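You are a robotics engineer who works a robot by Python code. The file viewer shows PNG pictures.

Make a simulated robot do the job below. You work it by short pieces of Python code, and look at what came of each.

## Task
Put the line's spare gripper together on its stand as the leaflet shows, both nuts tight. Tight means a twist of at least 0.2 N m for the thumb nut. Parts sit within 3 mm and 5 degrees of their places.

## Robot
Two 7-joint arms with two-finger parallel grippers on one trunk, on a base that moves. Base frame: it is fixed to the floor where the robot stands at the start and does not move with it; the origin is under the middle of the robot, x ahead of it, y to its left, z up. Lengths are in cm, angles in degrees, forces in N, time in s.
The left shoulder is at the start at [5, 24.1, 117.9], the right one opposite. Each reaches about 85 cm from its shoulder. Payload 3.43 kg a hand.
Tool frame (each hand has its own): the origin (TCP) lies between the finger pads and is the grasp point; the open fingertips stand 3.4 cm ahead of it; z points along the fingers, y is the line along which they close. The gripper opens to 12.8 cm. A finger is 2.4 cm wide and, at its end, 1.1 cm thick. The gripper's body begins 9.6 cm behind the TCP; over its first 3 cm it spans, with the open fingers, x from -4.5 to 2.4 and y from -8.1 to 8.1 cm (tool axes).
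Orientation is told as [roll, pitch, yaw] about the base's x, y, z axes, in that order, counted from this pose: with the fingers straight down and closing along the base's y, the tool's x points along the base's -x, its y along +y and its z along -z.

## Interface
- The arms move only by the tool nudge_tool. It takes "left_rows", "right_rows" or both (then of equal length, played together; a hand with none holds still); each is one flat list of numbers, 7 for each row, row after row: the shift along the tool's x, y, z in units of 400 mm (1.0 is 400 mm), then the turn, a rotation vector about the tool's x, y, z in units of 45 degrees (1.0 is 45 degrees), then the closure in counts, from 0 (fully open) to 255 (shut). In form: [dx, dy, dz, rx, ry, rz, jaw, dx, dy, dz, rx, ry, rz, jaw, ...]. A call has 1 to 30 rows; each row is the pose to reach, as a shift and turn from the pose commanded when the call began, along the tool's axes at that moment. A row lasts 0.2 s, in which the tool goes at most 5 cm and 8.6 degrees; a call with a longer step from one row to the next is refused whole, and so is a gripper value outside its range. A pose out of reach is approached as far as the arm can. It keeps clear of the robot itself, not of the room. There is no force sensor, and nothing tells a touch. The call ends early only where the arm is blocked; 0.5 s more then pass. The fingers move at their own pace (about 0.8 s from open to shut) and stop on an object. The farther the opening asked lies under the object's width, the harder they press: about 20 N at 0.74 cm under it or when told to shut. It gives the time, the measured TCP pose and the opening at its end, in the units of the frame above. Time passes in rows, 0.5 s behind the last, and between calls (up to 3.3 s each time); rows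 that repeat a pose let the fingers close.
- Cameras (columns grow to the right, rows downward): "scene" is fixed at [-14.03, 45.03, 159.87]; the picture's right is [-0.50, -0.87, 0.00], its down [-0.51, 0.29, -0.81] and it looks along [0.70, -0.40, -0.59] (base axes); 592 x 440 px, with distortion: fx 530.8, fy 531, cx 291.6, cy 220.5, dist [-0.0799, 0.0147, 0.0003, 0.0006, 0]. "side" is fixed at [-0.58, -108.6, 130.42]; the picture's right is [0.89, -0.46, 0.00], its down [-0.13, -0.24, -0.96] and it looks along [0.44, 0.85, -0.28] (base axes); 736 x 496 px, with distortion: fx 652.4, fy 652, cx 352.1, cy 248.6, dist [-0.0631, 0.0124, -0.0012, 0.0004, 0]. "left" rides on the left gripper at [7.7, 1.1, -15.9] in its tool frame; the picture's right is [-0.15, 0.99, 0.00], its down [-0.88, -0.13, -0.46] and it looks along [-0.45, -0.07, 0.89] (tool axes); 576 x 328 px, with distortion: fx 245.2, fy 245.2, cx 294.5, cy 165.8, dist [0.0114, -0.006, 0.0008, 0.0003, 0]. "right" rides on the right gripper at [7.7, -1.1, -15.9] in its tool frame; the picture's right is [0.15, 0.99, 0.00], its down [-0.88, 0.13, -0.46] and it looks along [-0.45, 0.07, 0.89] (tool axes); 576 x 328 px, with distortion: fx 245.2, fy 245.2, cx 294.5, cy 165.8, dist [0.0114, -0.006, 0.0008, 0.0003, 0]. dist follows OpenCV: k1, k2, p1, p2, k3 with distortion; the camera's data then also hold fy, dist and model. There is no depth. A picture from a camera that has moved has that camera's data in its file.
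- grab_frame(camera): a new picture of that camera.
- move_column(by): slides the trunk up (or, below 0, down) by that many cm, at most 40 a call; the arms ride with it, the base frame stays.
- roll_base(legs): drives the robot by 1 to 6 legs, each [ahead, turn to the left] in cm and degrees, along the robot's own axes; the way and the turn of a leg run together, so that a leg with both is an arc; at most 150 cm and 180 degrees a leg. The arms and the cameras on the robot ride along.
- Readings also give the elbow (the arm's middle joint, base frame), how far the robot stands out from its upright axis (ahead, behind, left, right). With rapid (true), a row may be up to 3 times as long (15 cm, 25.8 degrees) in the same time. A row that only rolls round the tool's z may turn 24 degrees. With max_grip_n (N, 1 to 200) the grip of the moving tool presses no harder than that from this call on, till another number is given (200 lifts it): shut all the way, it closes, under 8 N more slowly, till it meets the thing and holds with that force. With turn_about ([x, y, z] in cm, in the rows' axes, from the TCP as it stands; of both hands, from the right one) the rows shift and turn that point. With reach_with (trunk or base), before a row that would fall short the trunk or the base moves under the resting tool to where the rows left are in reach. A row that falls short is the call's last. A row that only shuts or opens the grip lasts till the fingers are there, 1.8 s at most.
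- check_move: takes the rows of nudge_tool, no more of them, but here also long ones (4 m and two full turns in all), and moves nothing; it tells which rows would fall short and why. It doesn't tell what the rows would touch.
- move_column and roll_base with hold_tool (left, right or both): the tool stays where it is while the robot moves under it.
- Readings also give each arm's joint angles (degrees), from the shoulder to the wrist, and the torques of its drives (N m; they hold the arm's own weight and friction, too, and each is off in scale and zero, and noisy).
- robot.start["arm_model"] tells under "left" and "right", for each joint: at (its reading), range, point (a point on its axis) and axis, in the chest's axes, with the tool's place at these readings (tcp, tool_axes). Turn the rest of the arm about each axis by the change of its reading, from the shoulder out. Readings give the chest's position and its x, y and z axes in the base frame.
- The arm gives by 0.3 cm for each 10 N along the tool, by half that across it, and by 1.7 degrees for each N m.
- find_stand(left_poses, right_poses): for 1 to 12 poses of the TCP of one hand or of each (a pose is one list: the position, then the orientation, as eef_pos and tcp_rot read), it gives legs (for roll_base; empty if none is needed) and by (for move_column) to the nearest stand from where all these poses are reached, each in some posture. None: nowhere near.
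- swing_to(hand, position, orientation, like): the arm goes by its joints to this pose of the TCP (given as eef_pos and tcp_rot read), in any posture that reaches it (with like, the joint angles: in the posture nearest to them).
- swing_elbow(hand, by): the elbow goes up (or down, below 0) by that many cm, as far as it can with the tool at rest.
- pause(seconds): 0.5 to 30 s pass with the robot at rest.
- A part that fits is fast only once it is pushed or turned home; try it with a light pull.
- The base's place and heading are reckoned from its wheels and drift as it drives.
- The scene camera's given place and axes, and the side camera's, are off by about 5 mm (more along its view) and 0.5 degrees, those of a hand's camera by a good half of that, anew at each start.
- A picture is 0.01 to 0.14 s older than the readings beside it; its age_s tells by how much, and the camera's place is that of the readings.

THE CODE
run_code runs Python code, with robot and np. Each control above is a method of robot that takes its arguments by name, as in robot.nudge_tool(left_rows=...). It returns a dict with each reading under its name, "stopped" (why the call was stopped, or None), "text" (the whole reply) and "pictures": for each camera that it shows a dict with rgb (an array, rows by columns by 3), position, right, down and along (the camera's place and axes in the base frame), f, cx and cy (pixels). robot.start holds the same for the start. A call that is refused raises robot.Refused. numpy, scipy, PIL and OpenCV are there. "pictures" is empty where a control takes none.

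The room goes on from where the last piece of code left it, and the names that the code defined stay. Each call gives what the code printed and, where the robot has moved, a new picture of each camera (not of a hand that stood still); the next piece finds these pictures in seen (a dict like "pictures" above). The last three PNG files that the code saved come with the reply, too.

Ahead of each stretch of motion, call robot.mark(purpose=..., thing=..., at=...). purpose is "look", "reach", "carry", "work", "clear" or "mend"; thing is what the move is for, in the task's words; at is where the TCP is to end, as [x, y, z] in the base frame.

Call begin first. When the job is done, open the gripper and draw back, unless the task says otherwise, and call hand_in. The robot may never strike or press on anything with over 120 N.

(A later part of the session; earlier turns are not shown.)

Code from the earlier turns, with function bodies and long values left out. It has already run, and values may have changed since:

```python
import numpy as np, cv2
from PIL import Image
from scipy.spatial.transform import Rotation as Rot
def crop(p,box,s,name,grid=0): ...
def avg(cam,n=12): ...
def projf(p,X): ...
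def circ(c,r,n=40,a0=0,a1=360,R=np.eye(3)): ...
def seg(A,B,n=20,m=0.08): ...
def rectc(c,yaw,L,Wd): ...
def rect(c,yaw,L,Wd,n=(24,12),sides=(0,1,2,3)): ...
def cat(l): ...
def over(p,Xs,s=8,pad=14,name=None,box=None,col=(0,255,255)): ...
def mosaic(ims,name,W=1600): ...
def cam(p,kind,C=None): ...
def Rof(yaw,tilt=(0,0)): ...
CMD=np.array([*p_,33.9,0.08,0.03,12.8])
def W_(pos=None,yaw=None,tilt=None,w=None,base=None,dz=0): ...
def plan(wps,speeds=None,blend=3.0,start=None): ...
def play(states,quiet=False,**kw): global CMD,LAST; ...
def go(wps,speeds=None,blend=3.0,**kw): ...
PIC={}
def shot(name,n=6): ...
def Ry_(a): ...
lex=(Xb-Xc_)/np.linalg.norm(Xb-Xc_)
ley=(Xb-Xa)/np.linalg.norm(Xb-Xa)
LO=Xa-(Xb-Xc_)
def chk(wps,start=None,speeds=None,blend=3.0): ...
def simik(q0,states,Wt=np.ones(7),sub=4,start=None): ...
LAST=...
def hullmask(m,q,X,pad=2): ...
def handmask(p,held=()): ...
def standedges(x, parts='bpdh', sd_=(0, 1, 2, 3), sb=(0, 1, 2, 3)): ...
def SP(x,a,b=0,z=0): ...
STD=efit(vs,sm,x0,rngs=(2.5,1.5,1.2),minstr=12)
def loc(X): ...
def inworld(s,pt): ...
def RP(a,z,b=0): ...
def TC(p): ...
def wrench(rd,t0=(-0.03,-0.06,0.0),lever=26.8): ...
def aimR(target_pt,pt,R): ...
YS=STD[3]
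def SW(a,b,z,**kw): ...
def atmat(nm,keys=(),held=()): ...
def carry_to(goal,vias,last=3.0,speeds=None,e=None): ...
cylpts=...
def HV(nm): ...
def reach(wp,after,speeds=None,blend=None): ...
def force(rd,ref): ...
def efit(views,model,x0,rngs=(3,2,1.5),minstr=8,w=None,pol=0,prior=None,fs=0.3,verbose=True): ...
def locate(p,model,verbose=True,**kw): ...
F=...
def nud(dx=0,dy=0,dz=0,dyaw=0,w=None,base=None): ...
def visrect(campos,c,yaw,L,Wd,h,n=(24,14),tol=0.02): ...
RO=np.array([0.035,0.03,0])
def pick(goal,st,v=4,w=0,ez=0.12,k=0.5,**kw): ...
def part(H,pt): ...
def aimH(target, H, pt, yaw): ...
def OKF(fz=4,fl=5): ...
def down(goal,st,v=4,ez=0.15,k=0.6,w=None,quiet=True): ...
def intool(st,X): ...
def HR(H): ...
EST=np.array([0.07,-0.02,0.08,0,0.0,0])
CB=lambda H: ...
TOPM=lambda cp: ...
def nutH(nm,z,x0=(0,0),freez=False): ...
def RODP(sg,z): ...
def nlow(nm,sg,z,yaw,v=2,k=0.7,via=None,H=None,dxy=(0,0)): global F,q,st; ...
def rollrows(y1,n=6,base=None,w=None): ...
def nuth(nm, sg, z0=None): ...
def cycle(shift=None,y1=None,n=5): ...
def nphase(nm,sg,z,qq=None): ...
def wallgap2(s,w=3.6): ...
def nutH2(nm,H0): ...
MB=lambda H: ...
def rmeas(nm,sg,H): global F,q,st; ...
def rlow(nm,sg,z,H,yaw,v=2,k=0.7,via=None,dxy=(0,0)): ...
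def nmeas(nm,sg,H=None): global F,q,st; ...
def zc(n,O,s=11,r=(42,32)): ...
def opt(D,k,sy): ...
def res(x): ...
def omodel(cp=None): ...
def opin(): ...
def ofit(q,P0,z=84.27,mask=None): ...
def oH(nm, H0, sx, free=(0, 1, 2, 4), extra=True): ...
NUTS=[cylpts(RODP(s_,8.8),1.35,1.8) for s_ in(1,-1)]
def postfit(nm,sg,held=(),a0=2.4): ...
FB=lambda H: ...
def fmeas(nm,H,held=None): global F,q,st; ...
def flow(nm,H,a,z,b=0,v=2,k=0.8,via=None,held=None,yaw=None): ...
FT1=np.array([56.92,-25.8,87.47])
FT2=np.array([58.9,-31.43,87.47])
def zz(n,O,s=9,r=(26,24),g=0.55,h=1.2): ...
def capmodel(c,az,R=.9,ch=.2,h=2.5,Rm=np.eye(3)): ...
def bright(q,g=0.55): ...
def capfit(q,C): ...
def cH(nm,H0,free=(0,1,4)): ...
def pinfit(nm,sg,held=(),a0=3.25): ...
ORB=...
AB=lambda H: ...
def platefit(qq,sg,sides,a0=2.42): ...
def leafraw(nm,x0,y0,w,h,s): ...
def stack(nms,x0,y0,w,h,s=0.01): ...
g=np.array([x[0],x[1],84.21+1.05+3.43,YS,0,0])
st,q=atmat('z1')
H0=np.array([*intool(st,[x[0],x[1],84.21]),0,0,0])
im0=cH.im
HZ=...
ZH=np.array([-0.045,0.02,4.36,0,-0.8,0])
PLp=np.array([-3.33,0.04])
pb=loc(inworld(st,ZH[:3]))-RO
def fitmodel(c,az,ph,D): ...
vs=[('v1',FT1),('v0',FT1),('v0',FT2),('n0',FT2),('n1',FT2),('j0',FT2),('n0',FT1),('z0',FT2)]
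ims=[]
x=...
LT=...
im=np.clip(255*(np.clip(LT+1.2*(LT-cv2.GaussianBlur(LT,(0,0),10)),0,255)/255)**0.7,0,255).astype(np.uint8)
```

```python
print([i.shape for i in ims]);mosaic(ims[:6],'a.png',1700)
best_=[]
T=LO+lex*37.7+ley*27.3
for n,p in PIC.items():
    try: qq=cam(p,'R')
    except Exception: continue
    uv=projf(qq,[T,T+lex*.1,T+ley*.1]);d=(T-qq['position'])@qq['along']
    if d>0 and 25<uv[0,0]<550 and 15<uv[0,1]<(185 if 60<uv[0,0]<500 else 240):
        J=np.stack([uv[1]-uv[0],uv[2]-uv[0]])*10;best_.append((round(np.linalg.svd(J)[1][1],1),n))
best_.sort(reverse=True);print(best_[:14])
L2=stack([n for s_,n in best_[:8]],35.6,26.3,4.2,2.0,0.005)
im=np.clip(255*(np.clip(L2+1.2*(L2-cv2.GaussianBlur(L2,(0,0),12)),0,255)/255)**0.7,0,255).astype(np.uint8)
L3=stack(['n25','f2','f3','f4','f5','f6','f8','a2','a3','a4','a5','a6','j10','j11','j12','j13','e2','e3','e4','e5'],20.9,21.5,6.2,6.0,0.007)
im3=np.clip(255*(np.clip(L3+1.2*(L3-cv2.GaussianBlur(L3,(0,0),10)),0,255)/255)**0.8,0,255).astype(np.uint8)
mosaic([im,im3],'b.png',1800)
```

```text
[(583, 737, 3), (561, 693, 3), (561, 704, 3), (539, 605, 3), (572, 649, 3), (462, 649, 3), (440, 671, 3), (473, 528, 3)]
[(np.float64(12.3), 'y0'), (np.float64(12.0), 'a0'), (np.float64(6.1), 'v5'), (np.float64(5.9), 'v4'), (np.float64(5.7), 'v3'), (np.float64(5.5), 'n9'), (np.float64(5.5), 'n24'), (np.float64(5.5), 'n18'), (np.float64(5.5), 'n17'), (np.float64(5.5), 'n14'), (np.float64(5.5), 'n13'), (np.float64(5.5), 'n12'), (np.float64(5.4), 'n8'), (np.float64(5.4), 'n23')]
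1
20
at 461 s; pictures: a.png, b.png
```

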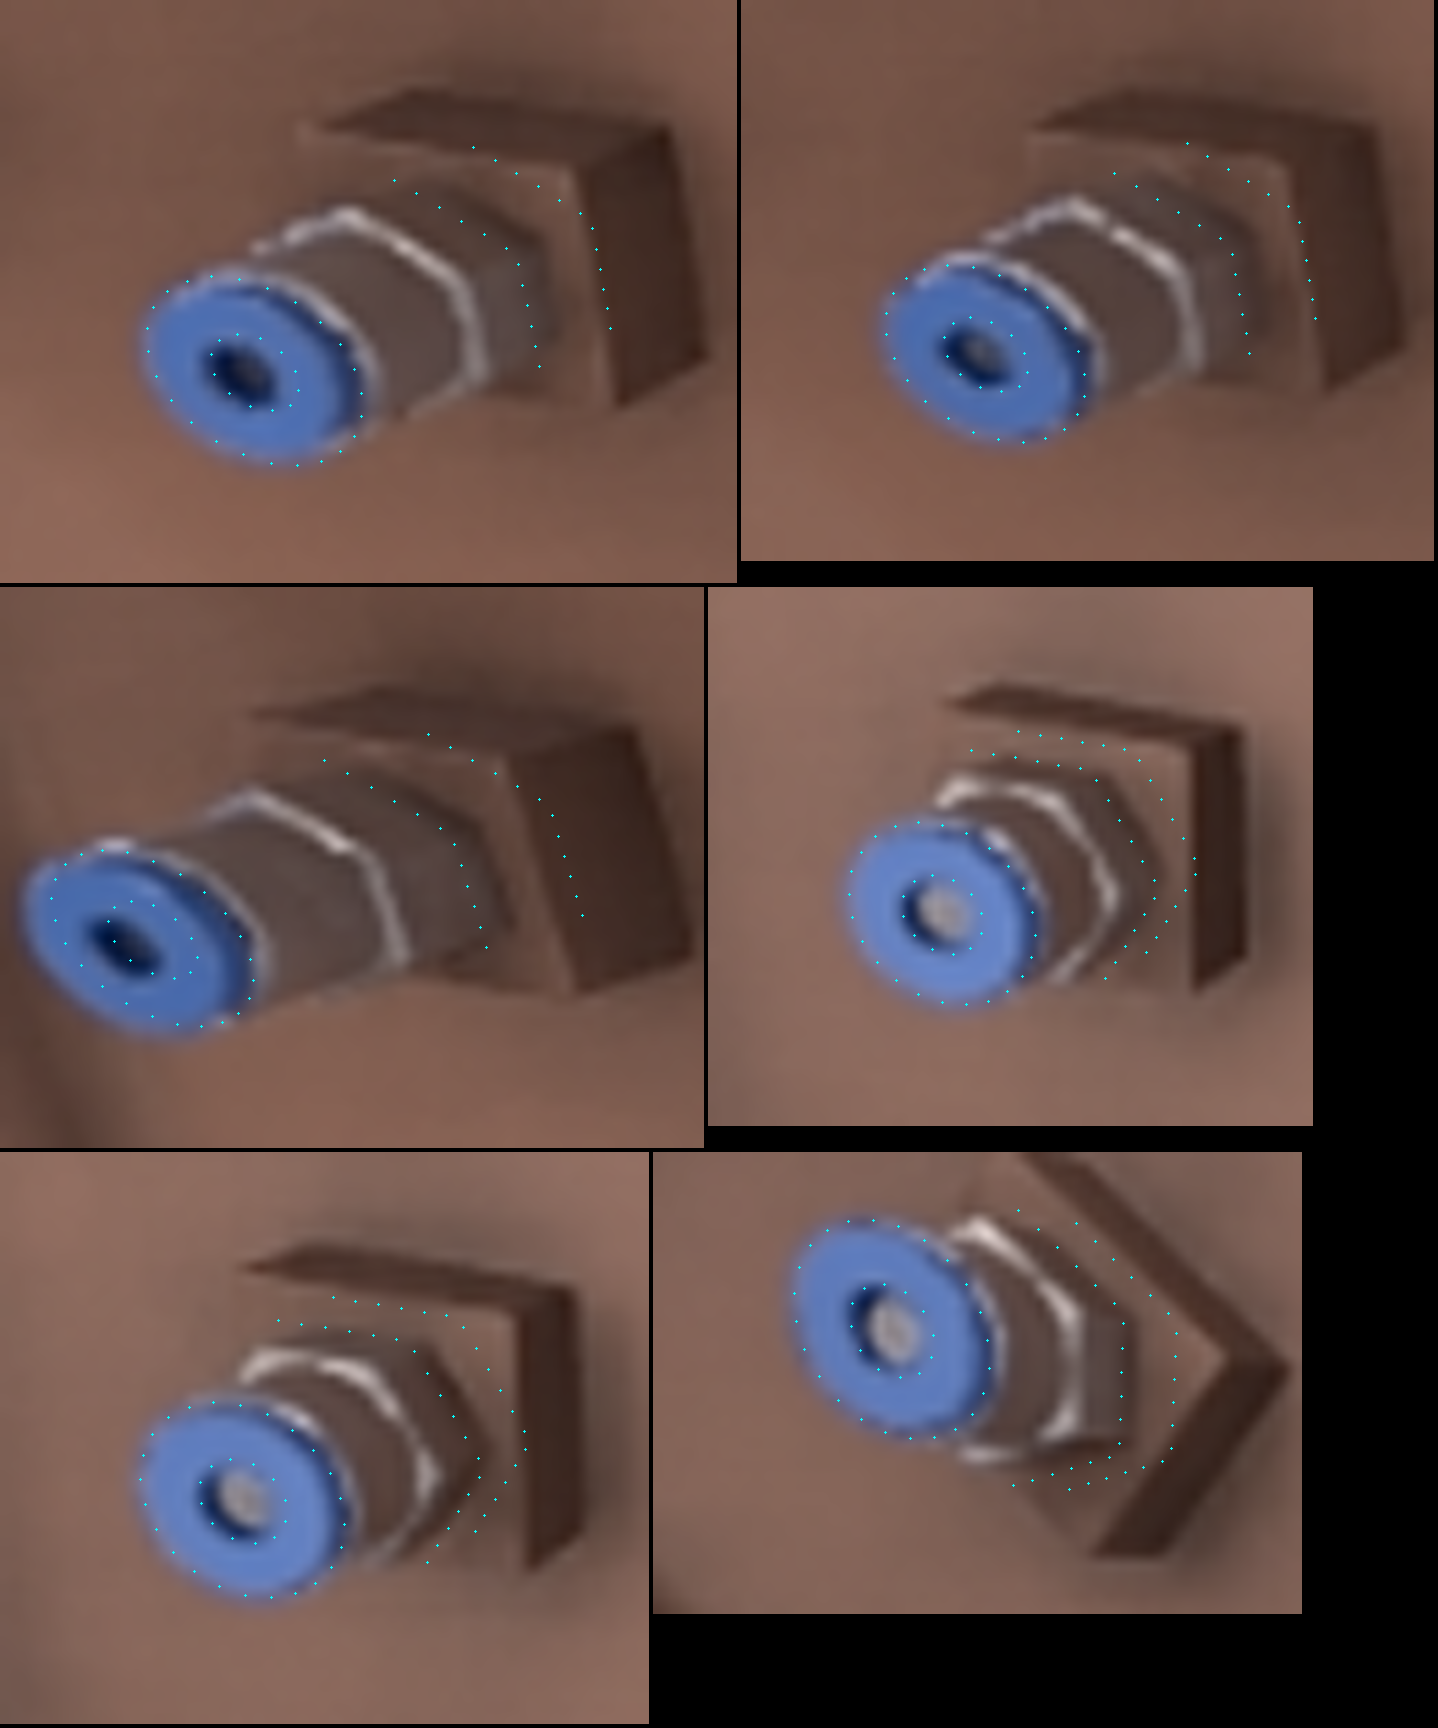

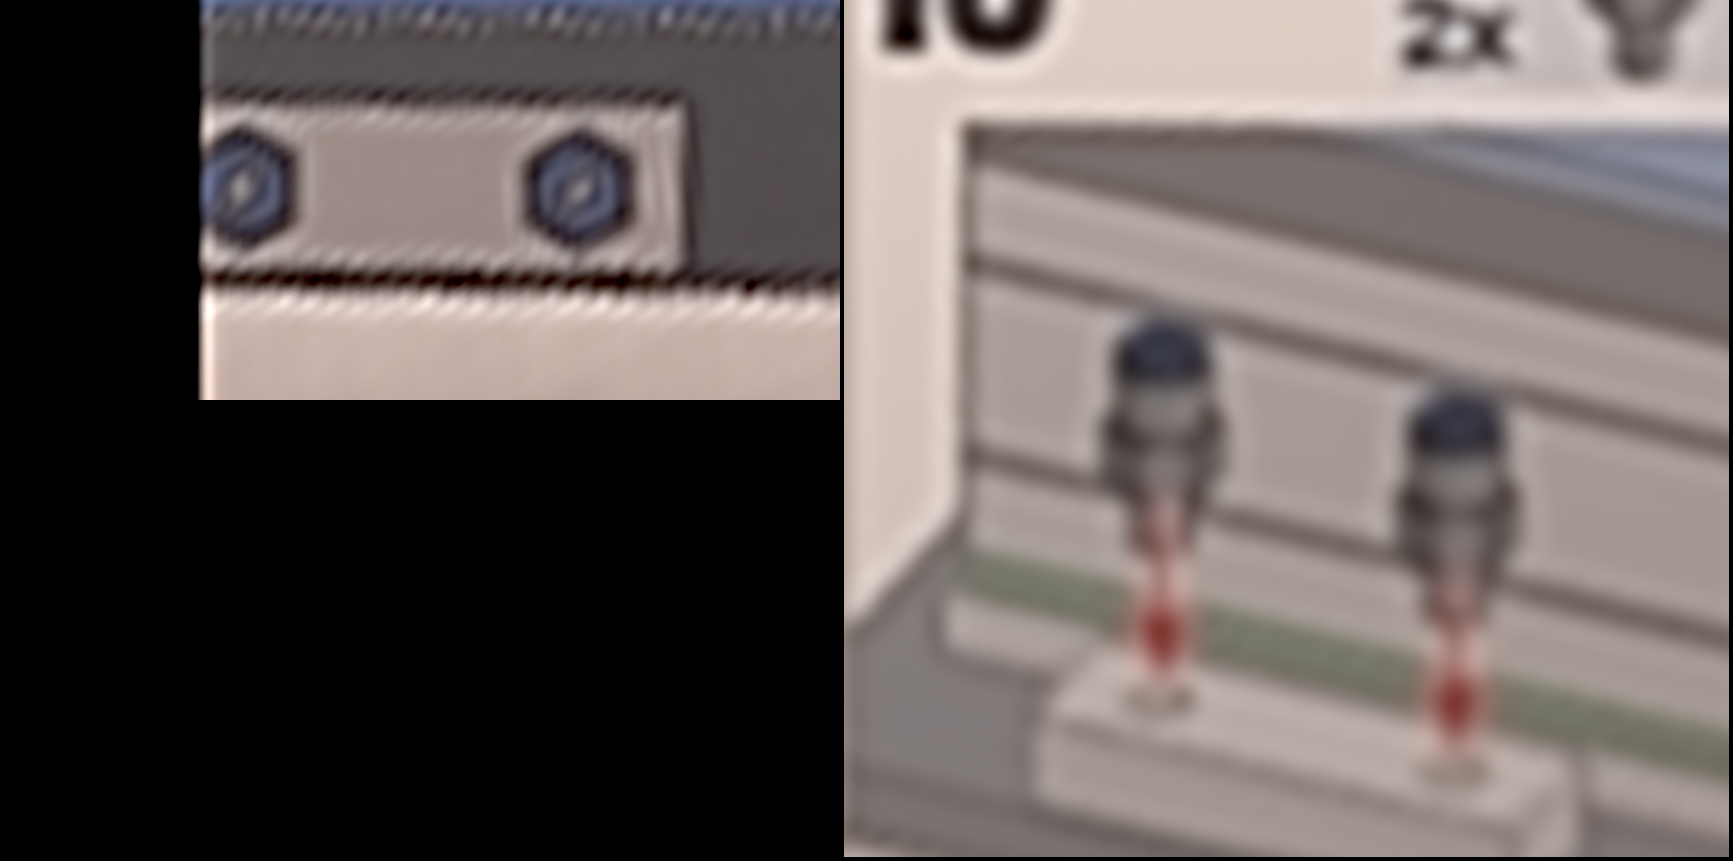

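```python
vs=[('v1',FT1),('v0',FT1),('n0',FT2),('n1',FT2),('j0',FT2),('n0',FT1)];QS=[HV(n) for n,C in vs]
AZ=[np.degrees(np.arctan2(*(qq['position']-C)[[1,0]])) for qq,(n,C) in zip(QS,vs)]
def hexedges(az,ph,af,z):
    Rc=af/2/np.cos(np.pi/6);P=lambda a:np.array([Rc*np.cos(np.radians(a)),Rc*np.sin(np.radians(a)),z])
    return [seg(P(ph+60*k-30),P(ph+60*k+30),6) for k in range(6) if np.cos(np.radians(-71.15+60*k-az))>0.3]
def fm(x,i):
    rb,h1,h0,af,ph,hs,ht,hb=x[:8];c=np.array([x[8+2*i],x[9+2*i],87.47])
    X,Tn=cat([circ([0,0,0],rb,14,AZ[i]+100,AZ[i]+260),circ([0,0,0],.25,10)]+hexedges(AZ[i],ph,af,-h1)+hexedges(AZ[i],ph,af,-h0)+[rect([0,0,z],-71.15,hs,hs,(6,6),sides=[s for s,a in zip((0,1,2,3),(90,180,270,0)) if np.cos(np.radians(-71.15+a-AZ[i]))>0.3]) for z in(-ht,-hb)])
    return X+c,Tn
x0=[.65,1.1,1.85,1.45,-71.15,2.0,2.15,3.26]+[56.83,-25.76,56.88,-25.7,58.92,-31.49,59.06,-31.52,58.94,-31.51,57.01,-25.85]
xf=efit(QS,fm,x0,rngs=(2.5,1.5,1.2),w=(1,1,1),minstr=3)
mosaic([over(bright(QS[i],.8),fm(xf,i)[0],s=10,pad=8) for i in range(6)],'a.png',1700)
SD=cam(avg('side',24),'SD');Image.fromarray(over(bright(SD,.7),[np.array([*C[:2],z]) for C in(FT1,FT2) for z in(84.21,85.3,87.47)],s=18,pad=12)).save('b.png')
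```

```text
fit [0.584, 1.266, 2.101, 1.358, -70.743, 1.882, 2.15, 3.279, 56.933, -25.853, 56.968, -25.743, 58.892, -31.538, 59.027, -31.563, 58.899, -31.561, 56.964, -25.874] n ['72/72', '72/72', '82/84', '84/84', '78/84', '58/60'] med 0.16
at 461 s; pictures: a.png, b.png
```

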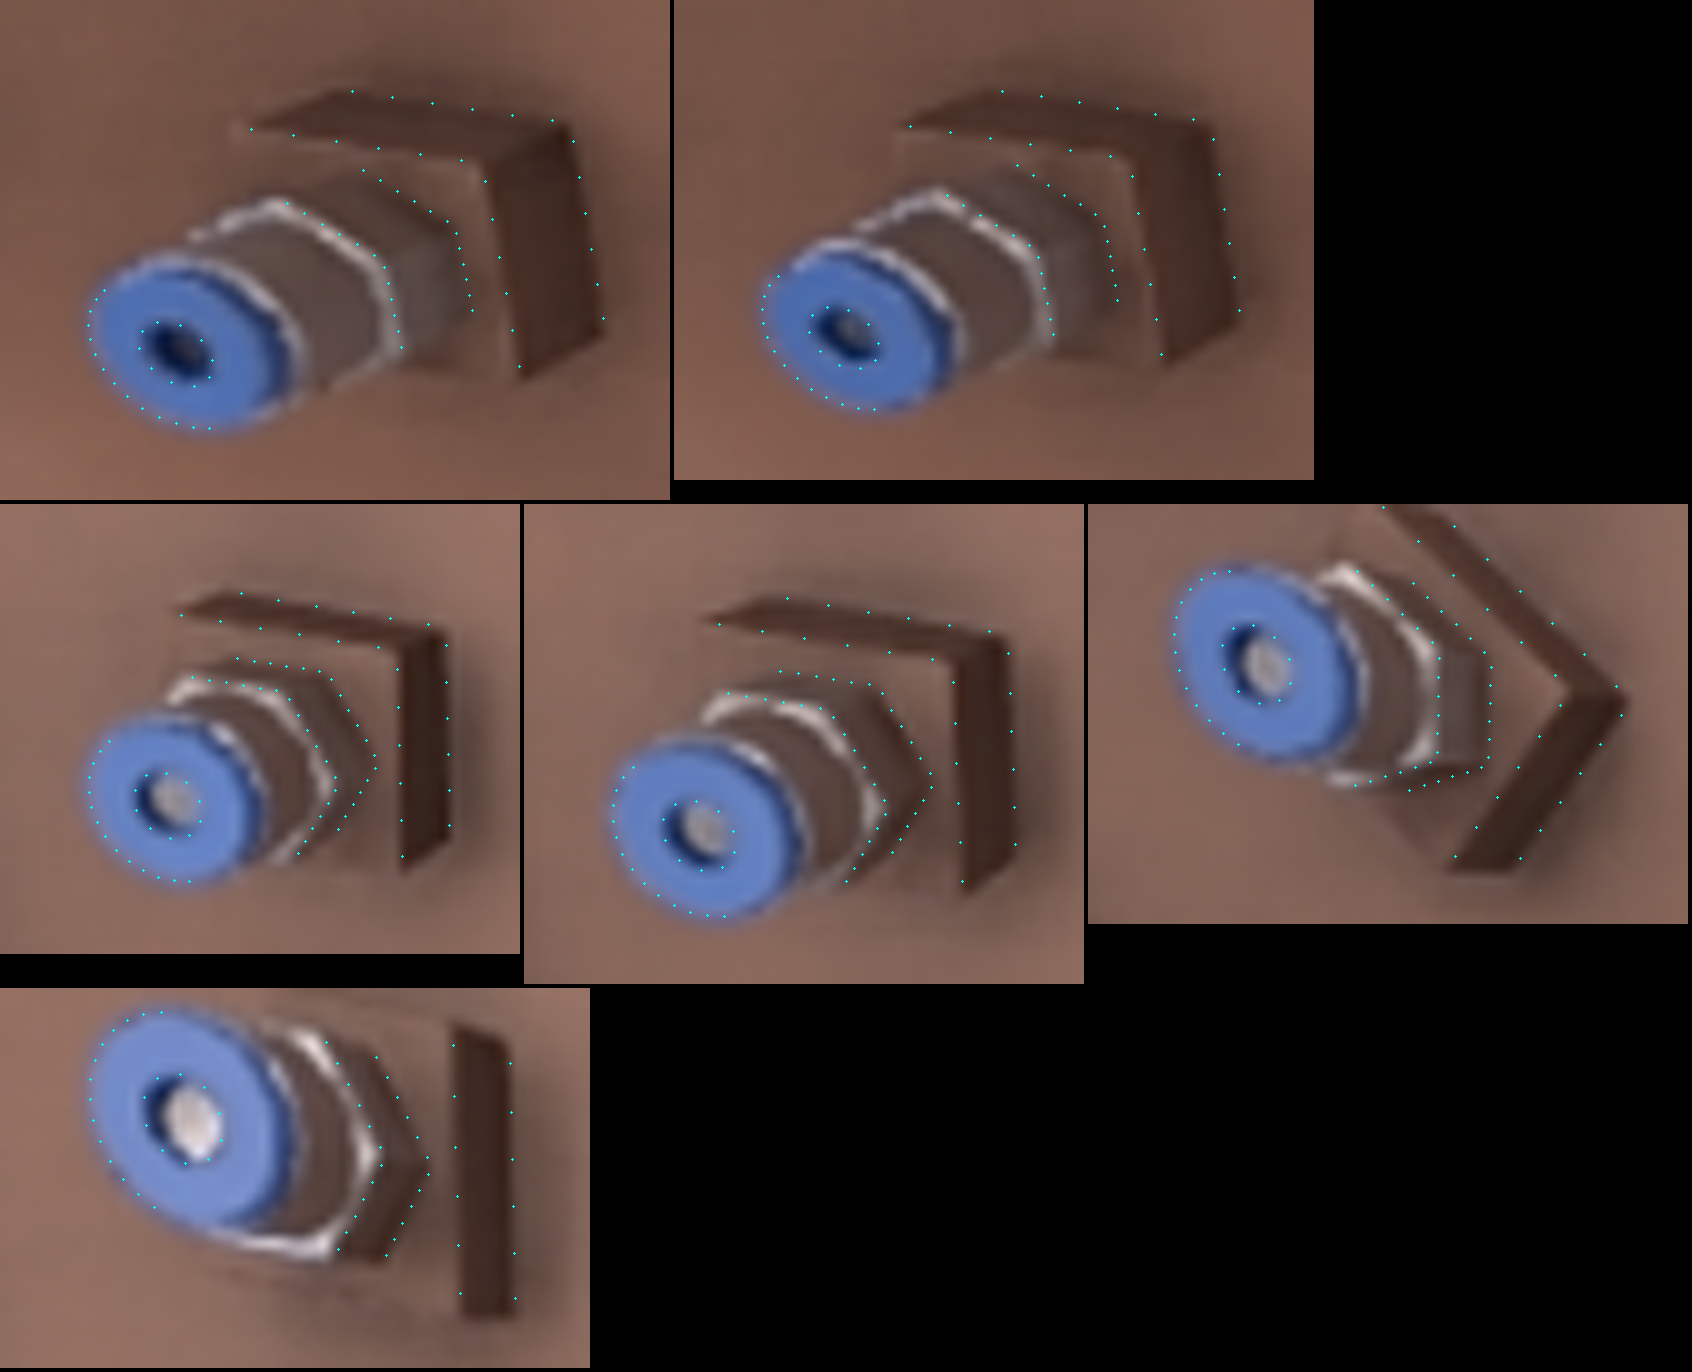

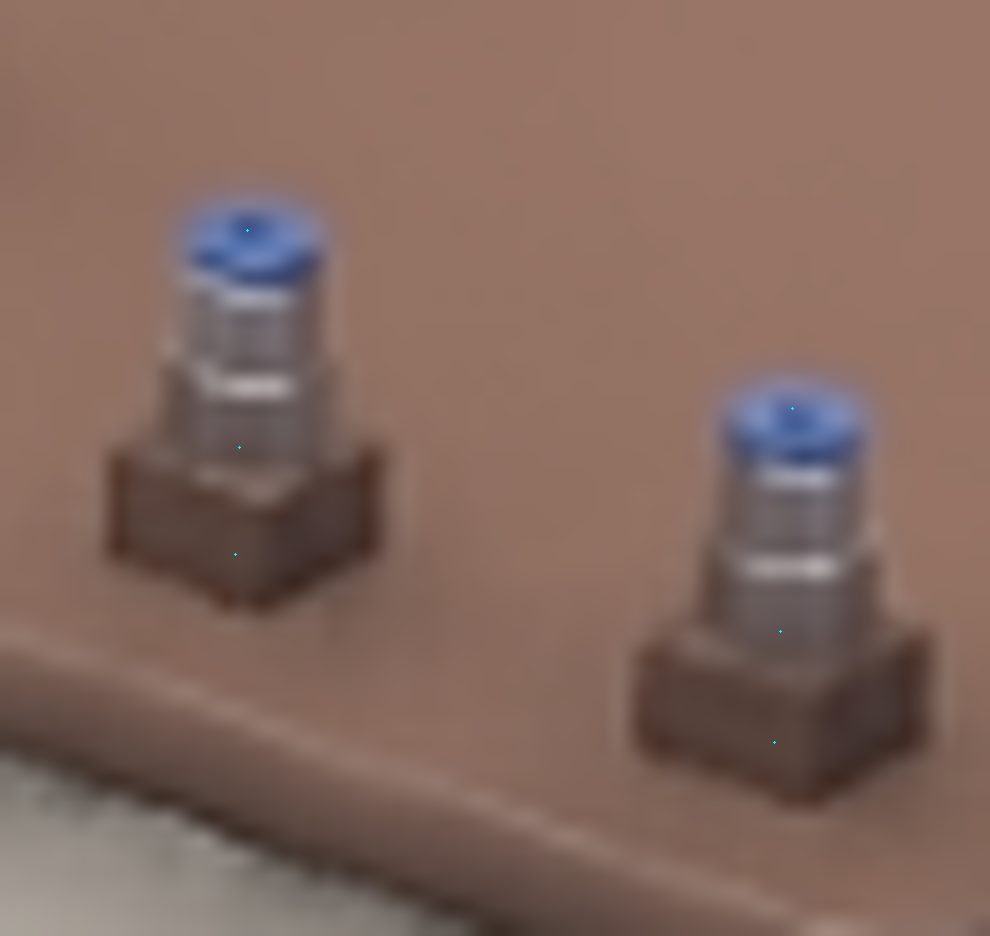

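```python
robot.mark(purpose='clear',thing='second black cap',at=[float(v) for v in CMD[:3]+[0,0,0.35]])
s=nud(0,0,0.36);play(np.vstack([s,s,W_(base=s,w=3.2)]),quiet=True)
FT1=np.array([56.96,-25.84,87.47]);FT2=np.array([58.93,-31.54,87.47]);FL=6;YP=-70.9+30;YF=YS+90
def fgrip(C,yaw=YP): return aimR([C[0],C[1],C[2]-1.8],[0,0,3.43],Rof(yaw)@Ry_(-FL))
def PORT(sg,z,da=0,db=0): return SP(STD,sg*STD[10]+da,STD[6]+db,z)
g=fgrip(FT1);hov=W_(g[:3],g[3],g[4:6],3.0,dz=2.5)
pl=aimR(PORT(-1,0.38+0.33),[0,0,3.43],Rof(YF)@Ry_(-FL));plw=W_(pl[:3],pl[3],pl[4:6])
wp=[W_([CMD[0],CMD[1],105.7]),W_([52,8,105],YS+8,(0,0),3.0),W_(base=hov,dz=5.5),hov]
after=[W_(base=hov,dz=-2.5),W_(base=hov,dz=3),W_([50,-5,98],-10,pl[4:6]),SW(9,-7,97.5,base=plw),W_(base=plw,dz=4.5),plw]
print(np.round(simik(LAST['right_joint angles'],plan(wp+after)))[[20,-8,-1]])
robot.mark(purpose='reach',thing='first fitting',at=[float(v) for v in g[:3]])
print(reach(wp,after,blend=[1.0,4,3]))
st,q=atmat('t0');print(st-CMD[:6]);q['mask']=PIC['t0']['mask']
def ffit(q,C):
    az=np.degrees(np.arctan2(*(q['position']-C)[[1,0]]))
    def m(x,i=0):
        X,Tn=cat([circ([0,0,0],.585,14,az+100,az+260),circ([0,0,0],.25,10)]+hexedges(az,x[2],1.36,-1.266)+hexedges(az,x[2],1.36,-2.1)+[rect([0,0,z],-71.15,1.88,1.88,(6,6),sides=[s for s,a in zip((0,1,2,3),(90,180,270,0)) if np.cos(np.radians(-71.15+a-az))>0.3]) for z in(-2.15,-3.28)])
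        return X+[x[0],x[1],x[3]],Tn
    x=efit([q],m,[C[0],C[1],-70.9,C[2]],rngs=(3,1.5,1.2),w=(1,1,1),minstr=3,prior=lambda x:[(x[2]+70.9)*.1,(x[3]-C[2])*3]);ffit.im=over(bright(q,.8),m(x)[0],s=14,pad=14);return x
x=ffit(q,FT1);print(intool(st,[x[0],x[1],x[3]]));mosaic([ffit.im],'a.png',1800)
```

```text
[[ 109.   89. -101.  144.  -87.   93.  -76.    1.]
 [ 123.   52. -117.  142.  -83.   76.  -67.    0.]
 [ 107.    5. -113.  107.  -85.   67.  -70.    0.]]
right hand would fall short: row 20, 21, 22, 23, 24 (row 20: joint 4 at its end (1 is at the shoulder); short by 4.5 cm and 6.0 degrees; another posture of the arm reaches the last pose; with reach_with the robot looks for a place
False
[ 0.04  0.2  -0.   -0.26  0.03 -0.3 ]
  fit [56.96, -25.84, -70.9, 87.47] n ['0/72'] med nan
[-55.24  -8.72  14.3 ]
at 461 s; pictures: scene, right, side, a.png
```

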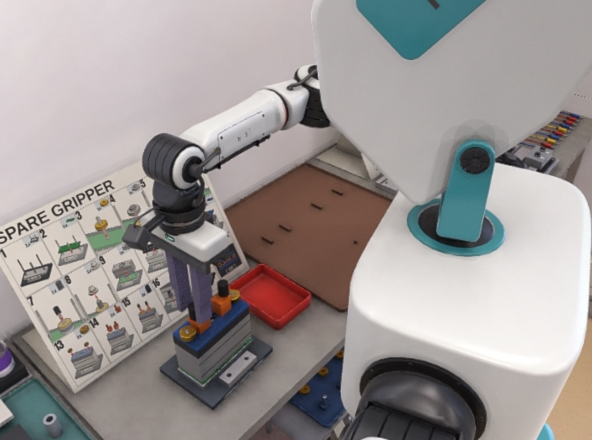

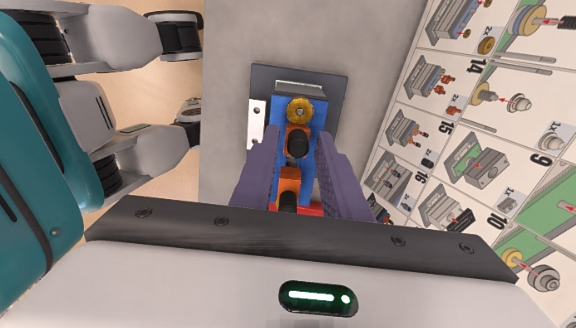

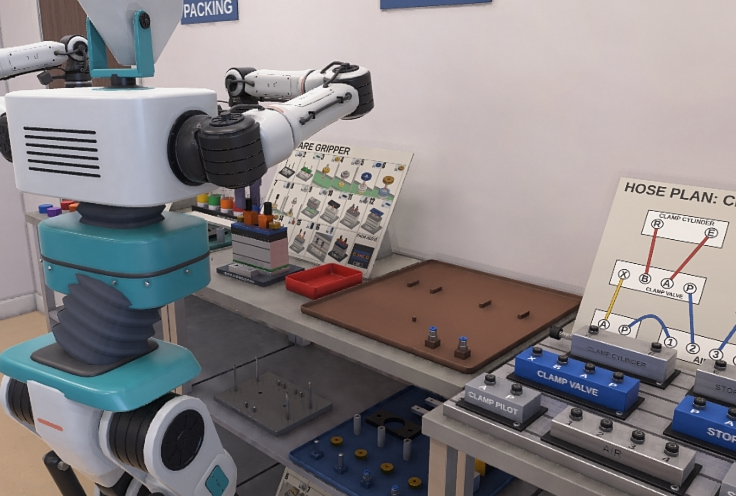

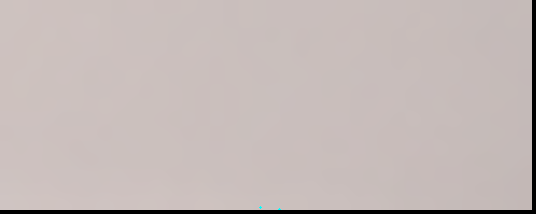

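```python
g=fgrip(FT1);hov=W_(g[:3],g[3],g[4:6],3.0,dz=2.5)
wp=[W_([CMD[0],CMD[1],105.7]),W_([54,8,105],YS+8,(0,0),3.0),W_([57.5,-18,98],YP,g[4:6],3.0),W_(base=hov,dz=3.5),hov]
after=[W_(base=hov,dz=-2.5),W_(base=hov,dz=3),W_([56.5,-6,97.5],-15,pl[4:6]*0.8),SW(10,-6.5,97,base=plw),W_(base=plw,dz=4.5),plw]
Q=simik(LAST['right_joint angles'],plan(wp+after));print(Q[:,3].max(),np.round(Q[-1]))
print(reach(wp,after,speeds=[12,23,23,16,8],blend=[1.0,4,4,2]))
if CMD[2]<95:
    st,q=atmat('t0');print(st-CMD[:6]);q['mask']=PIC['t0']['mask']
    x=ffit(q,FT1);print(intool(st,[x[0],x[1],x[3]]));mosaic([ffit.im],'a.png',1800)
```

```text
136.86730463063918 [ 92.   9. -99. 107. -97.  83. -70.   0.]
t=465.5 rows=19 cmd [ 56.69 -25.61  91.58 -40.9   -3.93  -4.54   3.  ] err [ 0.06  0.01  0.26  0.09 -0.16 -0.1 ] w 3.1 q [97.1, 118.2, -99.8, 131.6, -101.1, 89.5, -91.3] tau [-0.09, -1.26, 4.19, 0.12, -0.25, -0.11, -0.05]
True
[ 0.06  0.01  0.26  0.09 -0.16 -0.1 ]
  fit [56.956, -25.906, -71.295, 87.506] n ['66/72'] med 0.1
[ 0.1  -0.09  4.35]
at 466 s; pictures: scene, right, side, a.png
```

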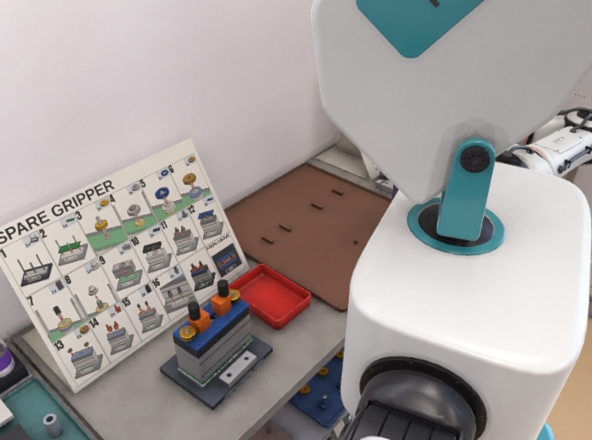

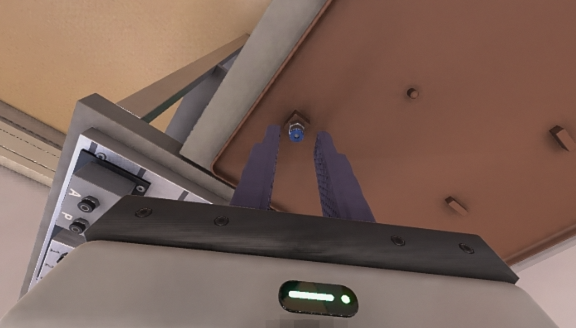

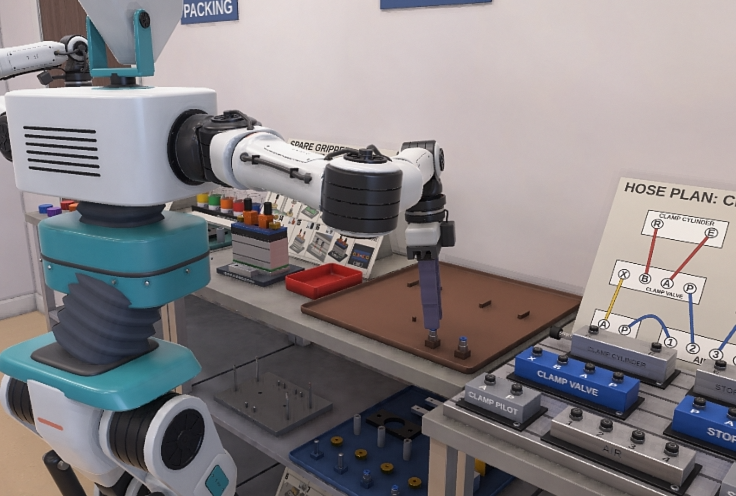

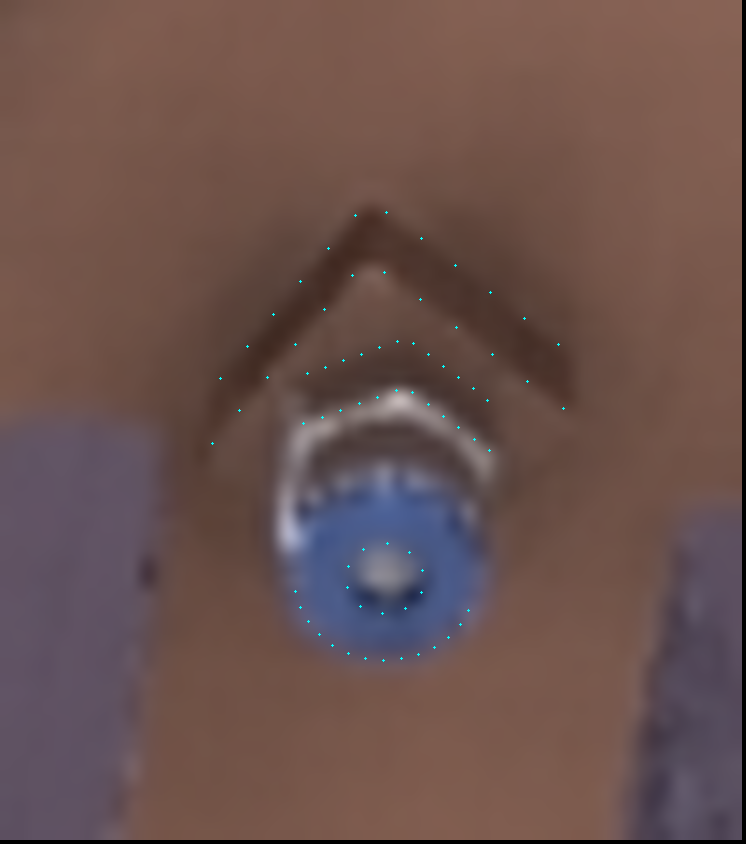

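```python
g=fgrip([x[0],x[1],87.47],YP-0.2)
down(g,st,v=3.5,ez=0.17,k=0.6)
st,q=atmat('t1');print(st-g);q['mask']=PIC['t1']['mask']
x=ffit(q,[x[0],x[1],87.47]+np.zeros(3));print('top',intool(st,[x[0],x[1],x[3]]),'hex bottom',intool(st,[x[0],x[1],x[3]-2.1]));mosaic([ffit.im],'a.png',1800)
```

```text
[-0.2   0.12 -0.1  -0.3  -0.19  0.  ]
  fit [56.832, -25.863, -70.755, 87.51] n ['68/72'] med 0.17
top [-0.31  0.    1.51] hex bottom [-0.08  0.01  3.6 ]
at 467 s; pictures: scene, right, side, a.png
```

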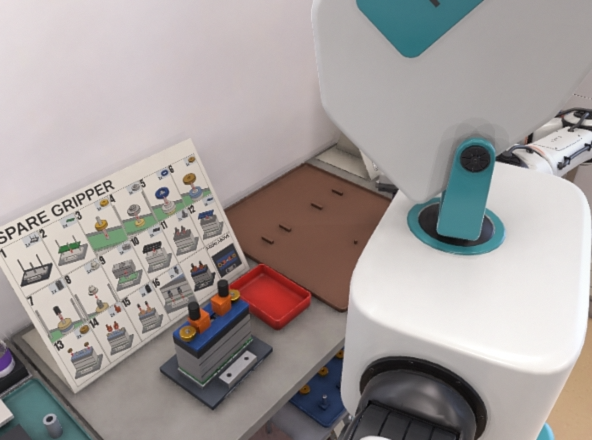

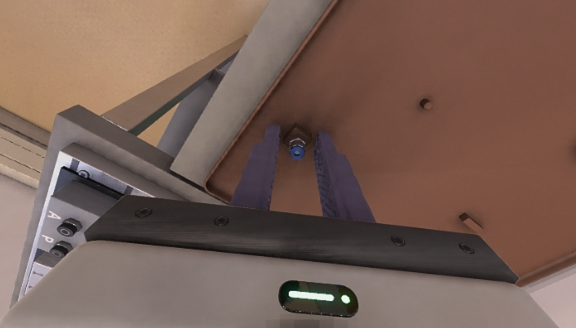

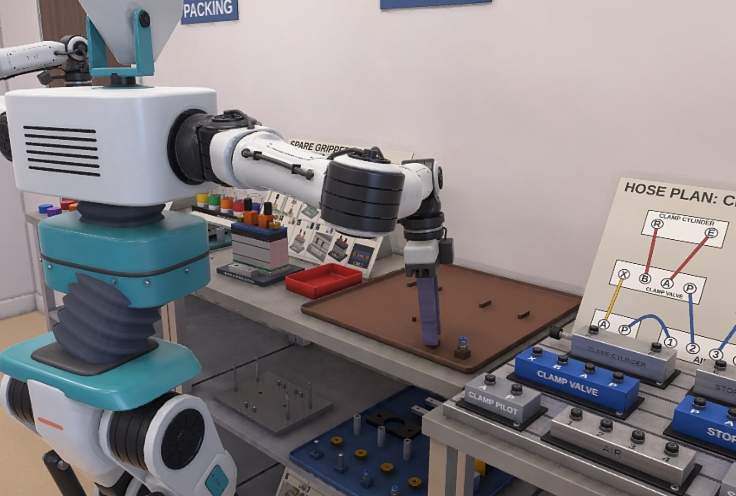

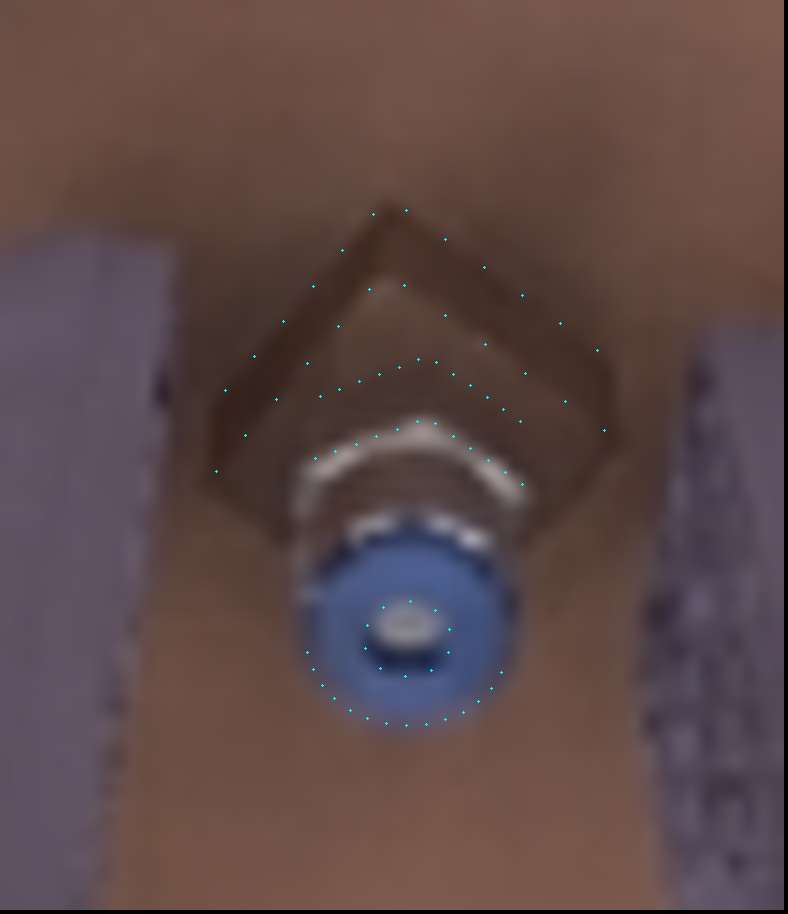

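```python
s=W_(dz=0.17);play(np.vstack([s,W_(base=s,w=0)]),quiet=True);print('w',LAST['right_gripper_width'],wrench(LAST))
st,q=atmat('t2');print(st-g)
e0=Rot.from_matrix(Rof(st[3],st[4:6]).T@Rof(st[3])).as_euler('xyz',degrees=True);print(e0)
def tmodel():
    # origin: centre of the hexagon's underside, z down
    Rc=1.36/2/np.cos(np.pi/6);P=lambda a,z:np.array([Rc*np.cos(np.radians(a)),Rc*np.sin(np.radians(a)),z])
    return cat([circ([0,0,-2.1],.585,14,110,250),circ([0,0,-2.1],.25,10)]+[seg(P(0,z),P(s_*60,z),7) for z in(0,-.834) for s_ in(1,-1)])
def tH(nm,H0,free=(0,1,4),ps=1):
    tq=TC(PIC[nm] if nm in PIC else shot(nm));X,Tn=tmodel()
    def full(y): H=H0.copy();H[list(free)]=y;return H
    def mod(y,i): H=full(y);R=HR(H);return X@R.T+H[:3],Tn@R.T
    sg=np.array([.3,.1,.08,2,2,2])[list(free)]*ps
    y=efit([tq],mod,H0[list(free)],rngs=(2.5,1.5,1.2),w=(1,1,1),minstr=3,prior=lambda y:(y-H0[list(free)])/sg*0.3);H=full(y);tH.im=over(bright(tq,.8),mod(y,0)[0],s=16,pad=14);return H
H0=np.array([*intool(st,[x[0],x[1],87.48-2.1]),0,e0[1],0]);print(H0);H0[1]=0
TH=tH('t2',H0);mosaic([tH.im],'a.png',1800)
```

```text
w 1.51 (array([0.09, 0.09, 0.02]), array([-0.33,  0.33]))
[-0.06  0.02  0.08 -0.29 -0.11  0.03]
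[-0.08  6.05 -0.  ]
[ 0.1  -0.02  3.79  0.    6.05  0.  ]
  fit [-0.035, -0.028, 6.074] n ['45/52'] med 0.18
at 468 s; pictures: scene, right, side, a.png
```

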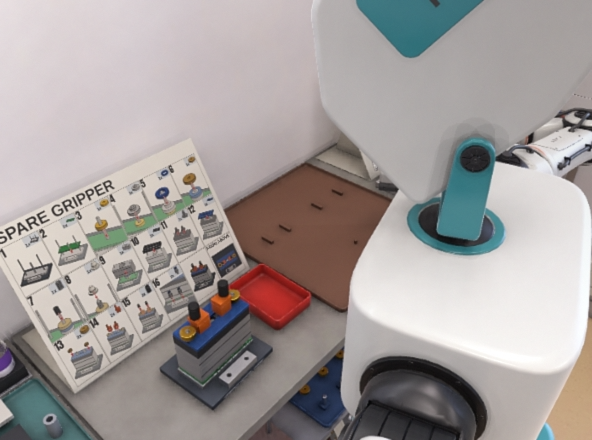

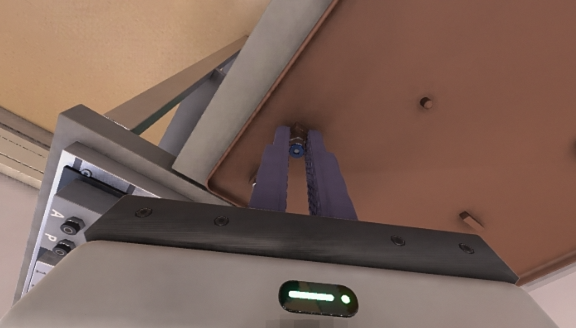

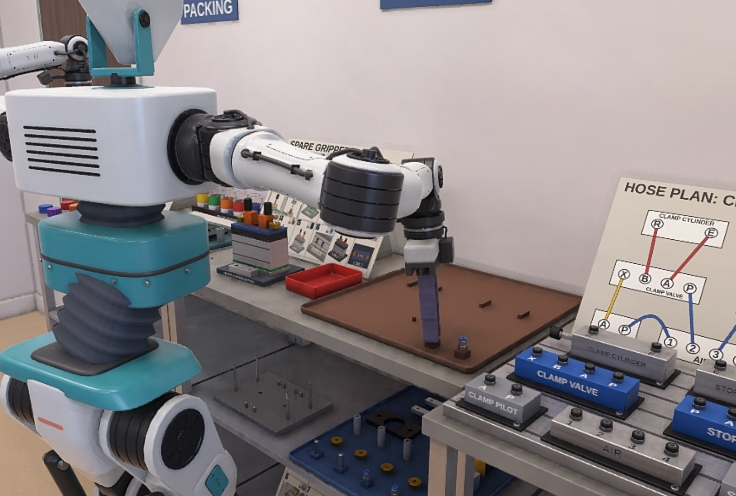

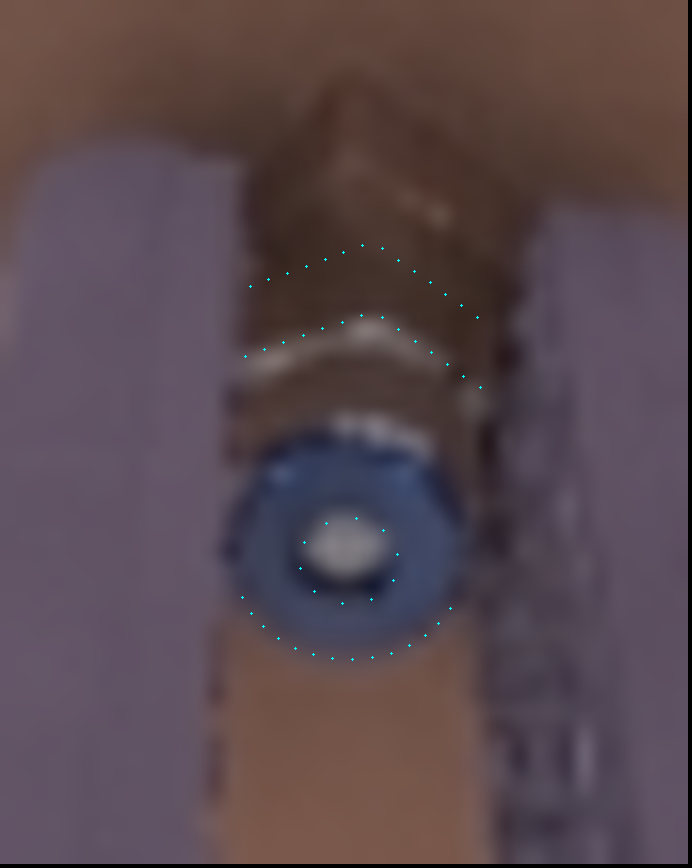

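```python
TB=lambda H:[np.array([part(H,p) for p in np.vstack([cylpts([0,0,-2.1],.85,2.1),cylpts([0,0,0],.45,1.1)])])]
def tcarry(sg,H,z=2.3):
    goal=aimH(PORT(sg,z),H,[0,0,0],YF);gw=W_(goal[:3]-EST[:3],goal[3],goal[4:6])
    wp=[W_(dz=2.2),W_([CMD[0]+0.3,CMD[1]+2,96]),W_([56.5,-6,97.5],-15,gw[4:6]*0.8),SW(10,-6.5,96.5,base=gw),W_(base=gw,dz=2.5),gw]
    t=chk(wp,blend=[.6,2,4,4,1.5])
    if not t.startswith('every'): print(t);return False
    go(wp,[5,16,22,22,16,7],blend=[.6,2,4,4,1.5]);return True
robot.mark(purpose='carry',thing='first fitting',at=[float(v) for v in aimH(PORT(-1,.38),TH,[0,0,0],YF)[:3]])
print(tcarry(-1,TH));REF=LAST
def pmodel(p):
    cp=cam(p,'R')['position'];l=[standedges(STD,'ph')]+visrect(cp,SP(STD,0,STD[12],STD[13]),STD[3],STD[14],STD[15],1.0)
    X,Tn=cat(l);m=np.zeros((328,576),bool);qq=cam(p,'R');hullmask(m,qq,np.vstack([rectc(RP(0,z),YS,12.4,5.6) for z in(0,8.8)]),pad=3)
    uv=projf(qq,X).round().astype(int);k=~m[uv[:,1].clip(0,327),uv[:,0].clip(0,575)];return X[k],Tn[k]
def tmeas(nm,sg,H,others=()):
    global st,q,F
    p=shot(nm);p['mask']=handmask(p,TB(H));m=np.zeros((328,576),bool)
    for X in others: hullmask(m,cam(p,'R'),X)
    p['mask']=p['mask']|m;st,q=locate(p,pmodel(p),verbose=False,minstr=6);F=force(LAST,REF)
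    R=Rof(st[3],st[4:6])@HR(H)
    print(nm,'t',LAST['time'],'err',st-CMD[:6],'hex',loc(inworld(st,H[:3]))-[sg*STD[10],STD[6],0],'tip',loc(inworld(st,part(H,[0,0,1.0])))-[sg*STD[10],STD[6],0],'F',F,'Mz',LAST['right_joint torques'][6],'w',LAST['right_gripper_width'],'n',efit.M[0][2].sum())
tmeas('t3',-1,TH);H=tH('t3',TH)
mosaic([tH.im,over(q,pmodel(PIC['t3'])[0],s=6,pad=10)],'a.png',1900)
```

```text
t=472.5 rows=21 cmd [39.26 25.18 92.18 22.59  2.33 -5.61  0.  ] err [ 0.01  0.06 -0.17 -0.17 -0.03  0.09] w 1.51 q [93.5, 8.9, -97.5, 106.9, -94.5, 84.3, -70.1] tau [18.1, -0.47, 5.08, -0.18, -0.14, 0.02, 0.03]
True
t3 t 472.5 err [ 0.01 -0.02 -0.18 -0.22 -0.05  0.1 ] hex [-0.03 -0.06  2.04] tip [-0.03 -0.06  1.04] F [0. 0. 0.] Mz 0.03 w 1.51 n 58
  fit [-0.031, -0.027, 6.283] n ['45/52'] med 0.12
at 473 s; pictures: scene, right, side, a.png
```

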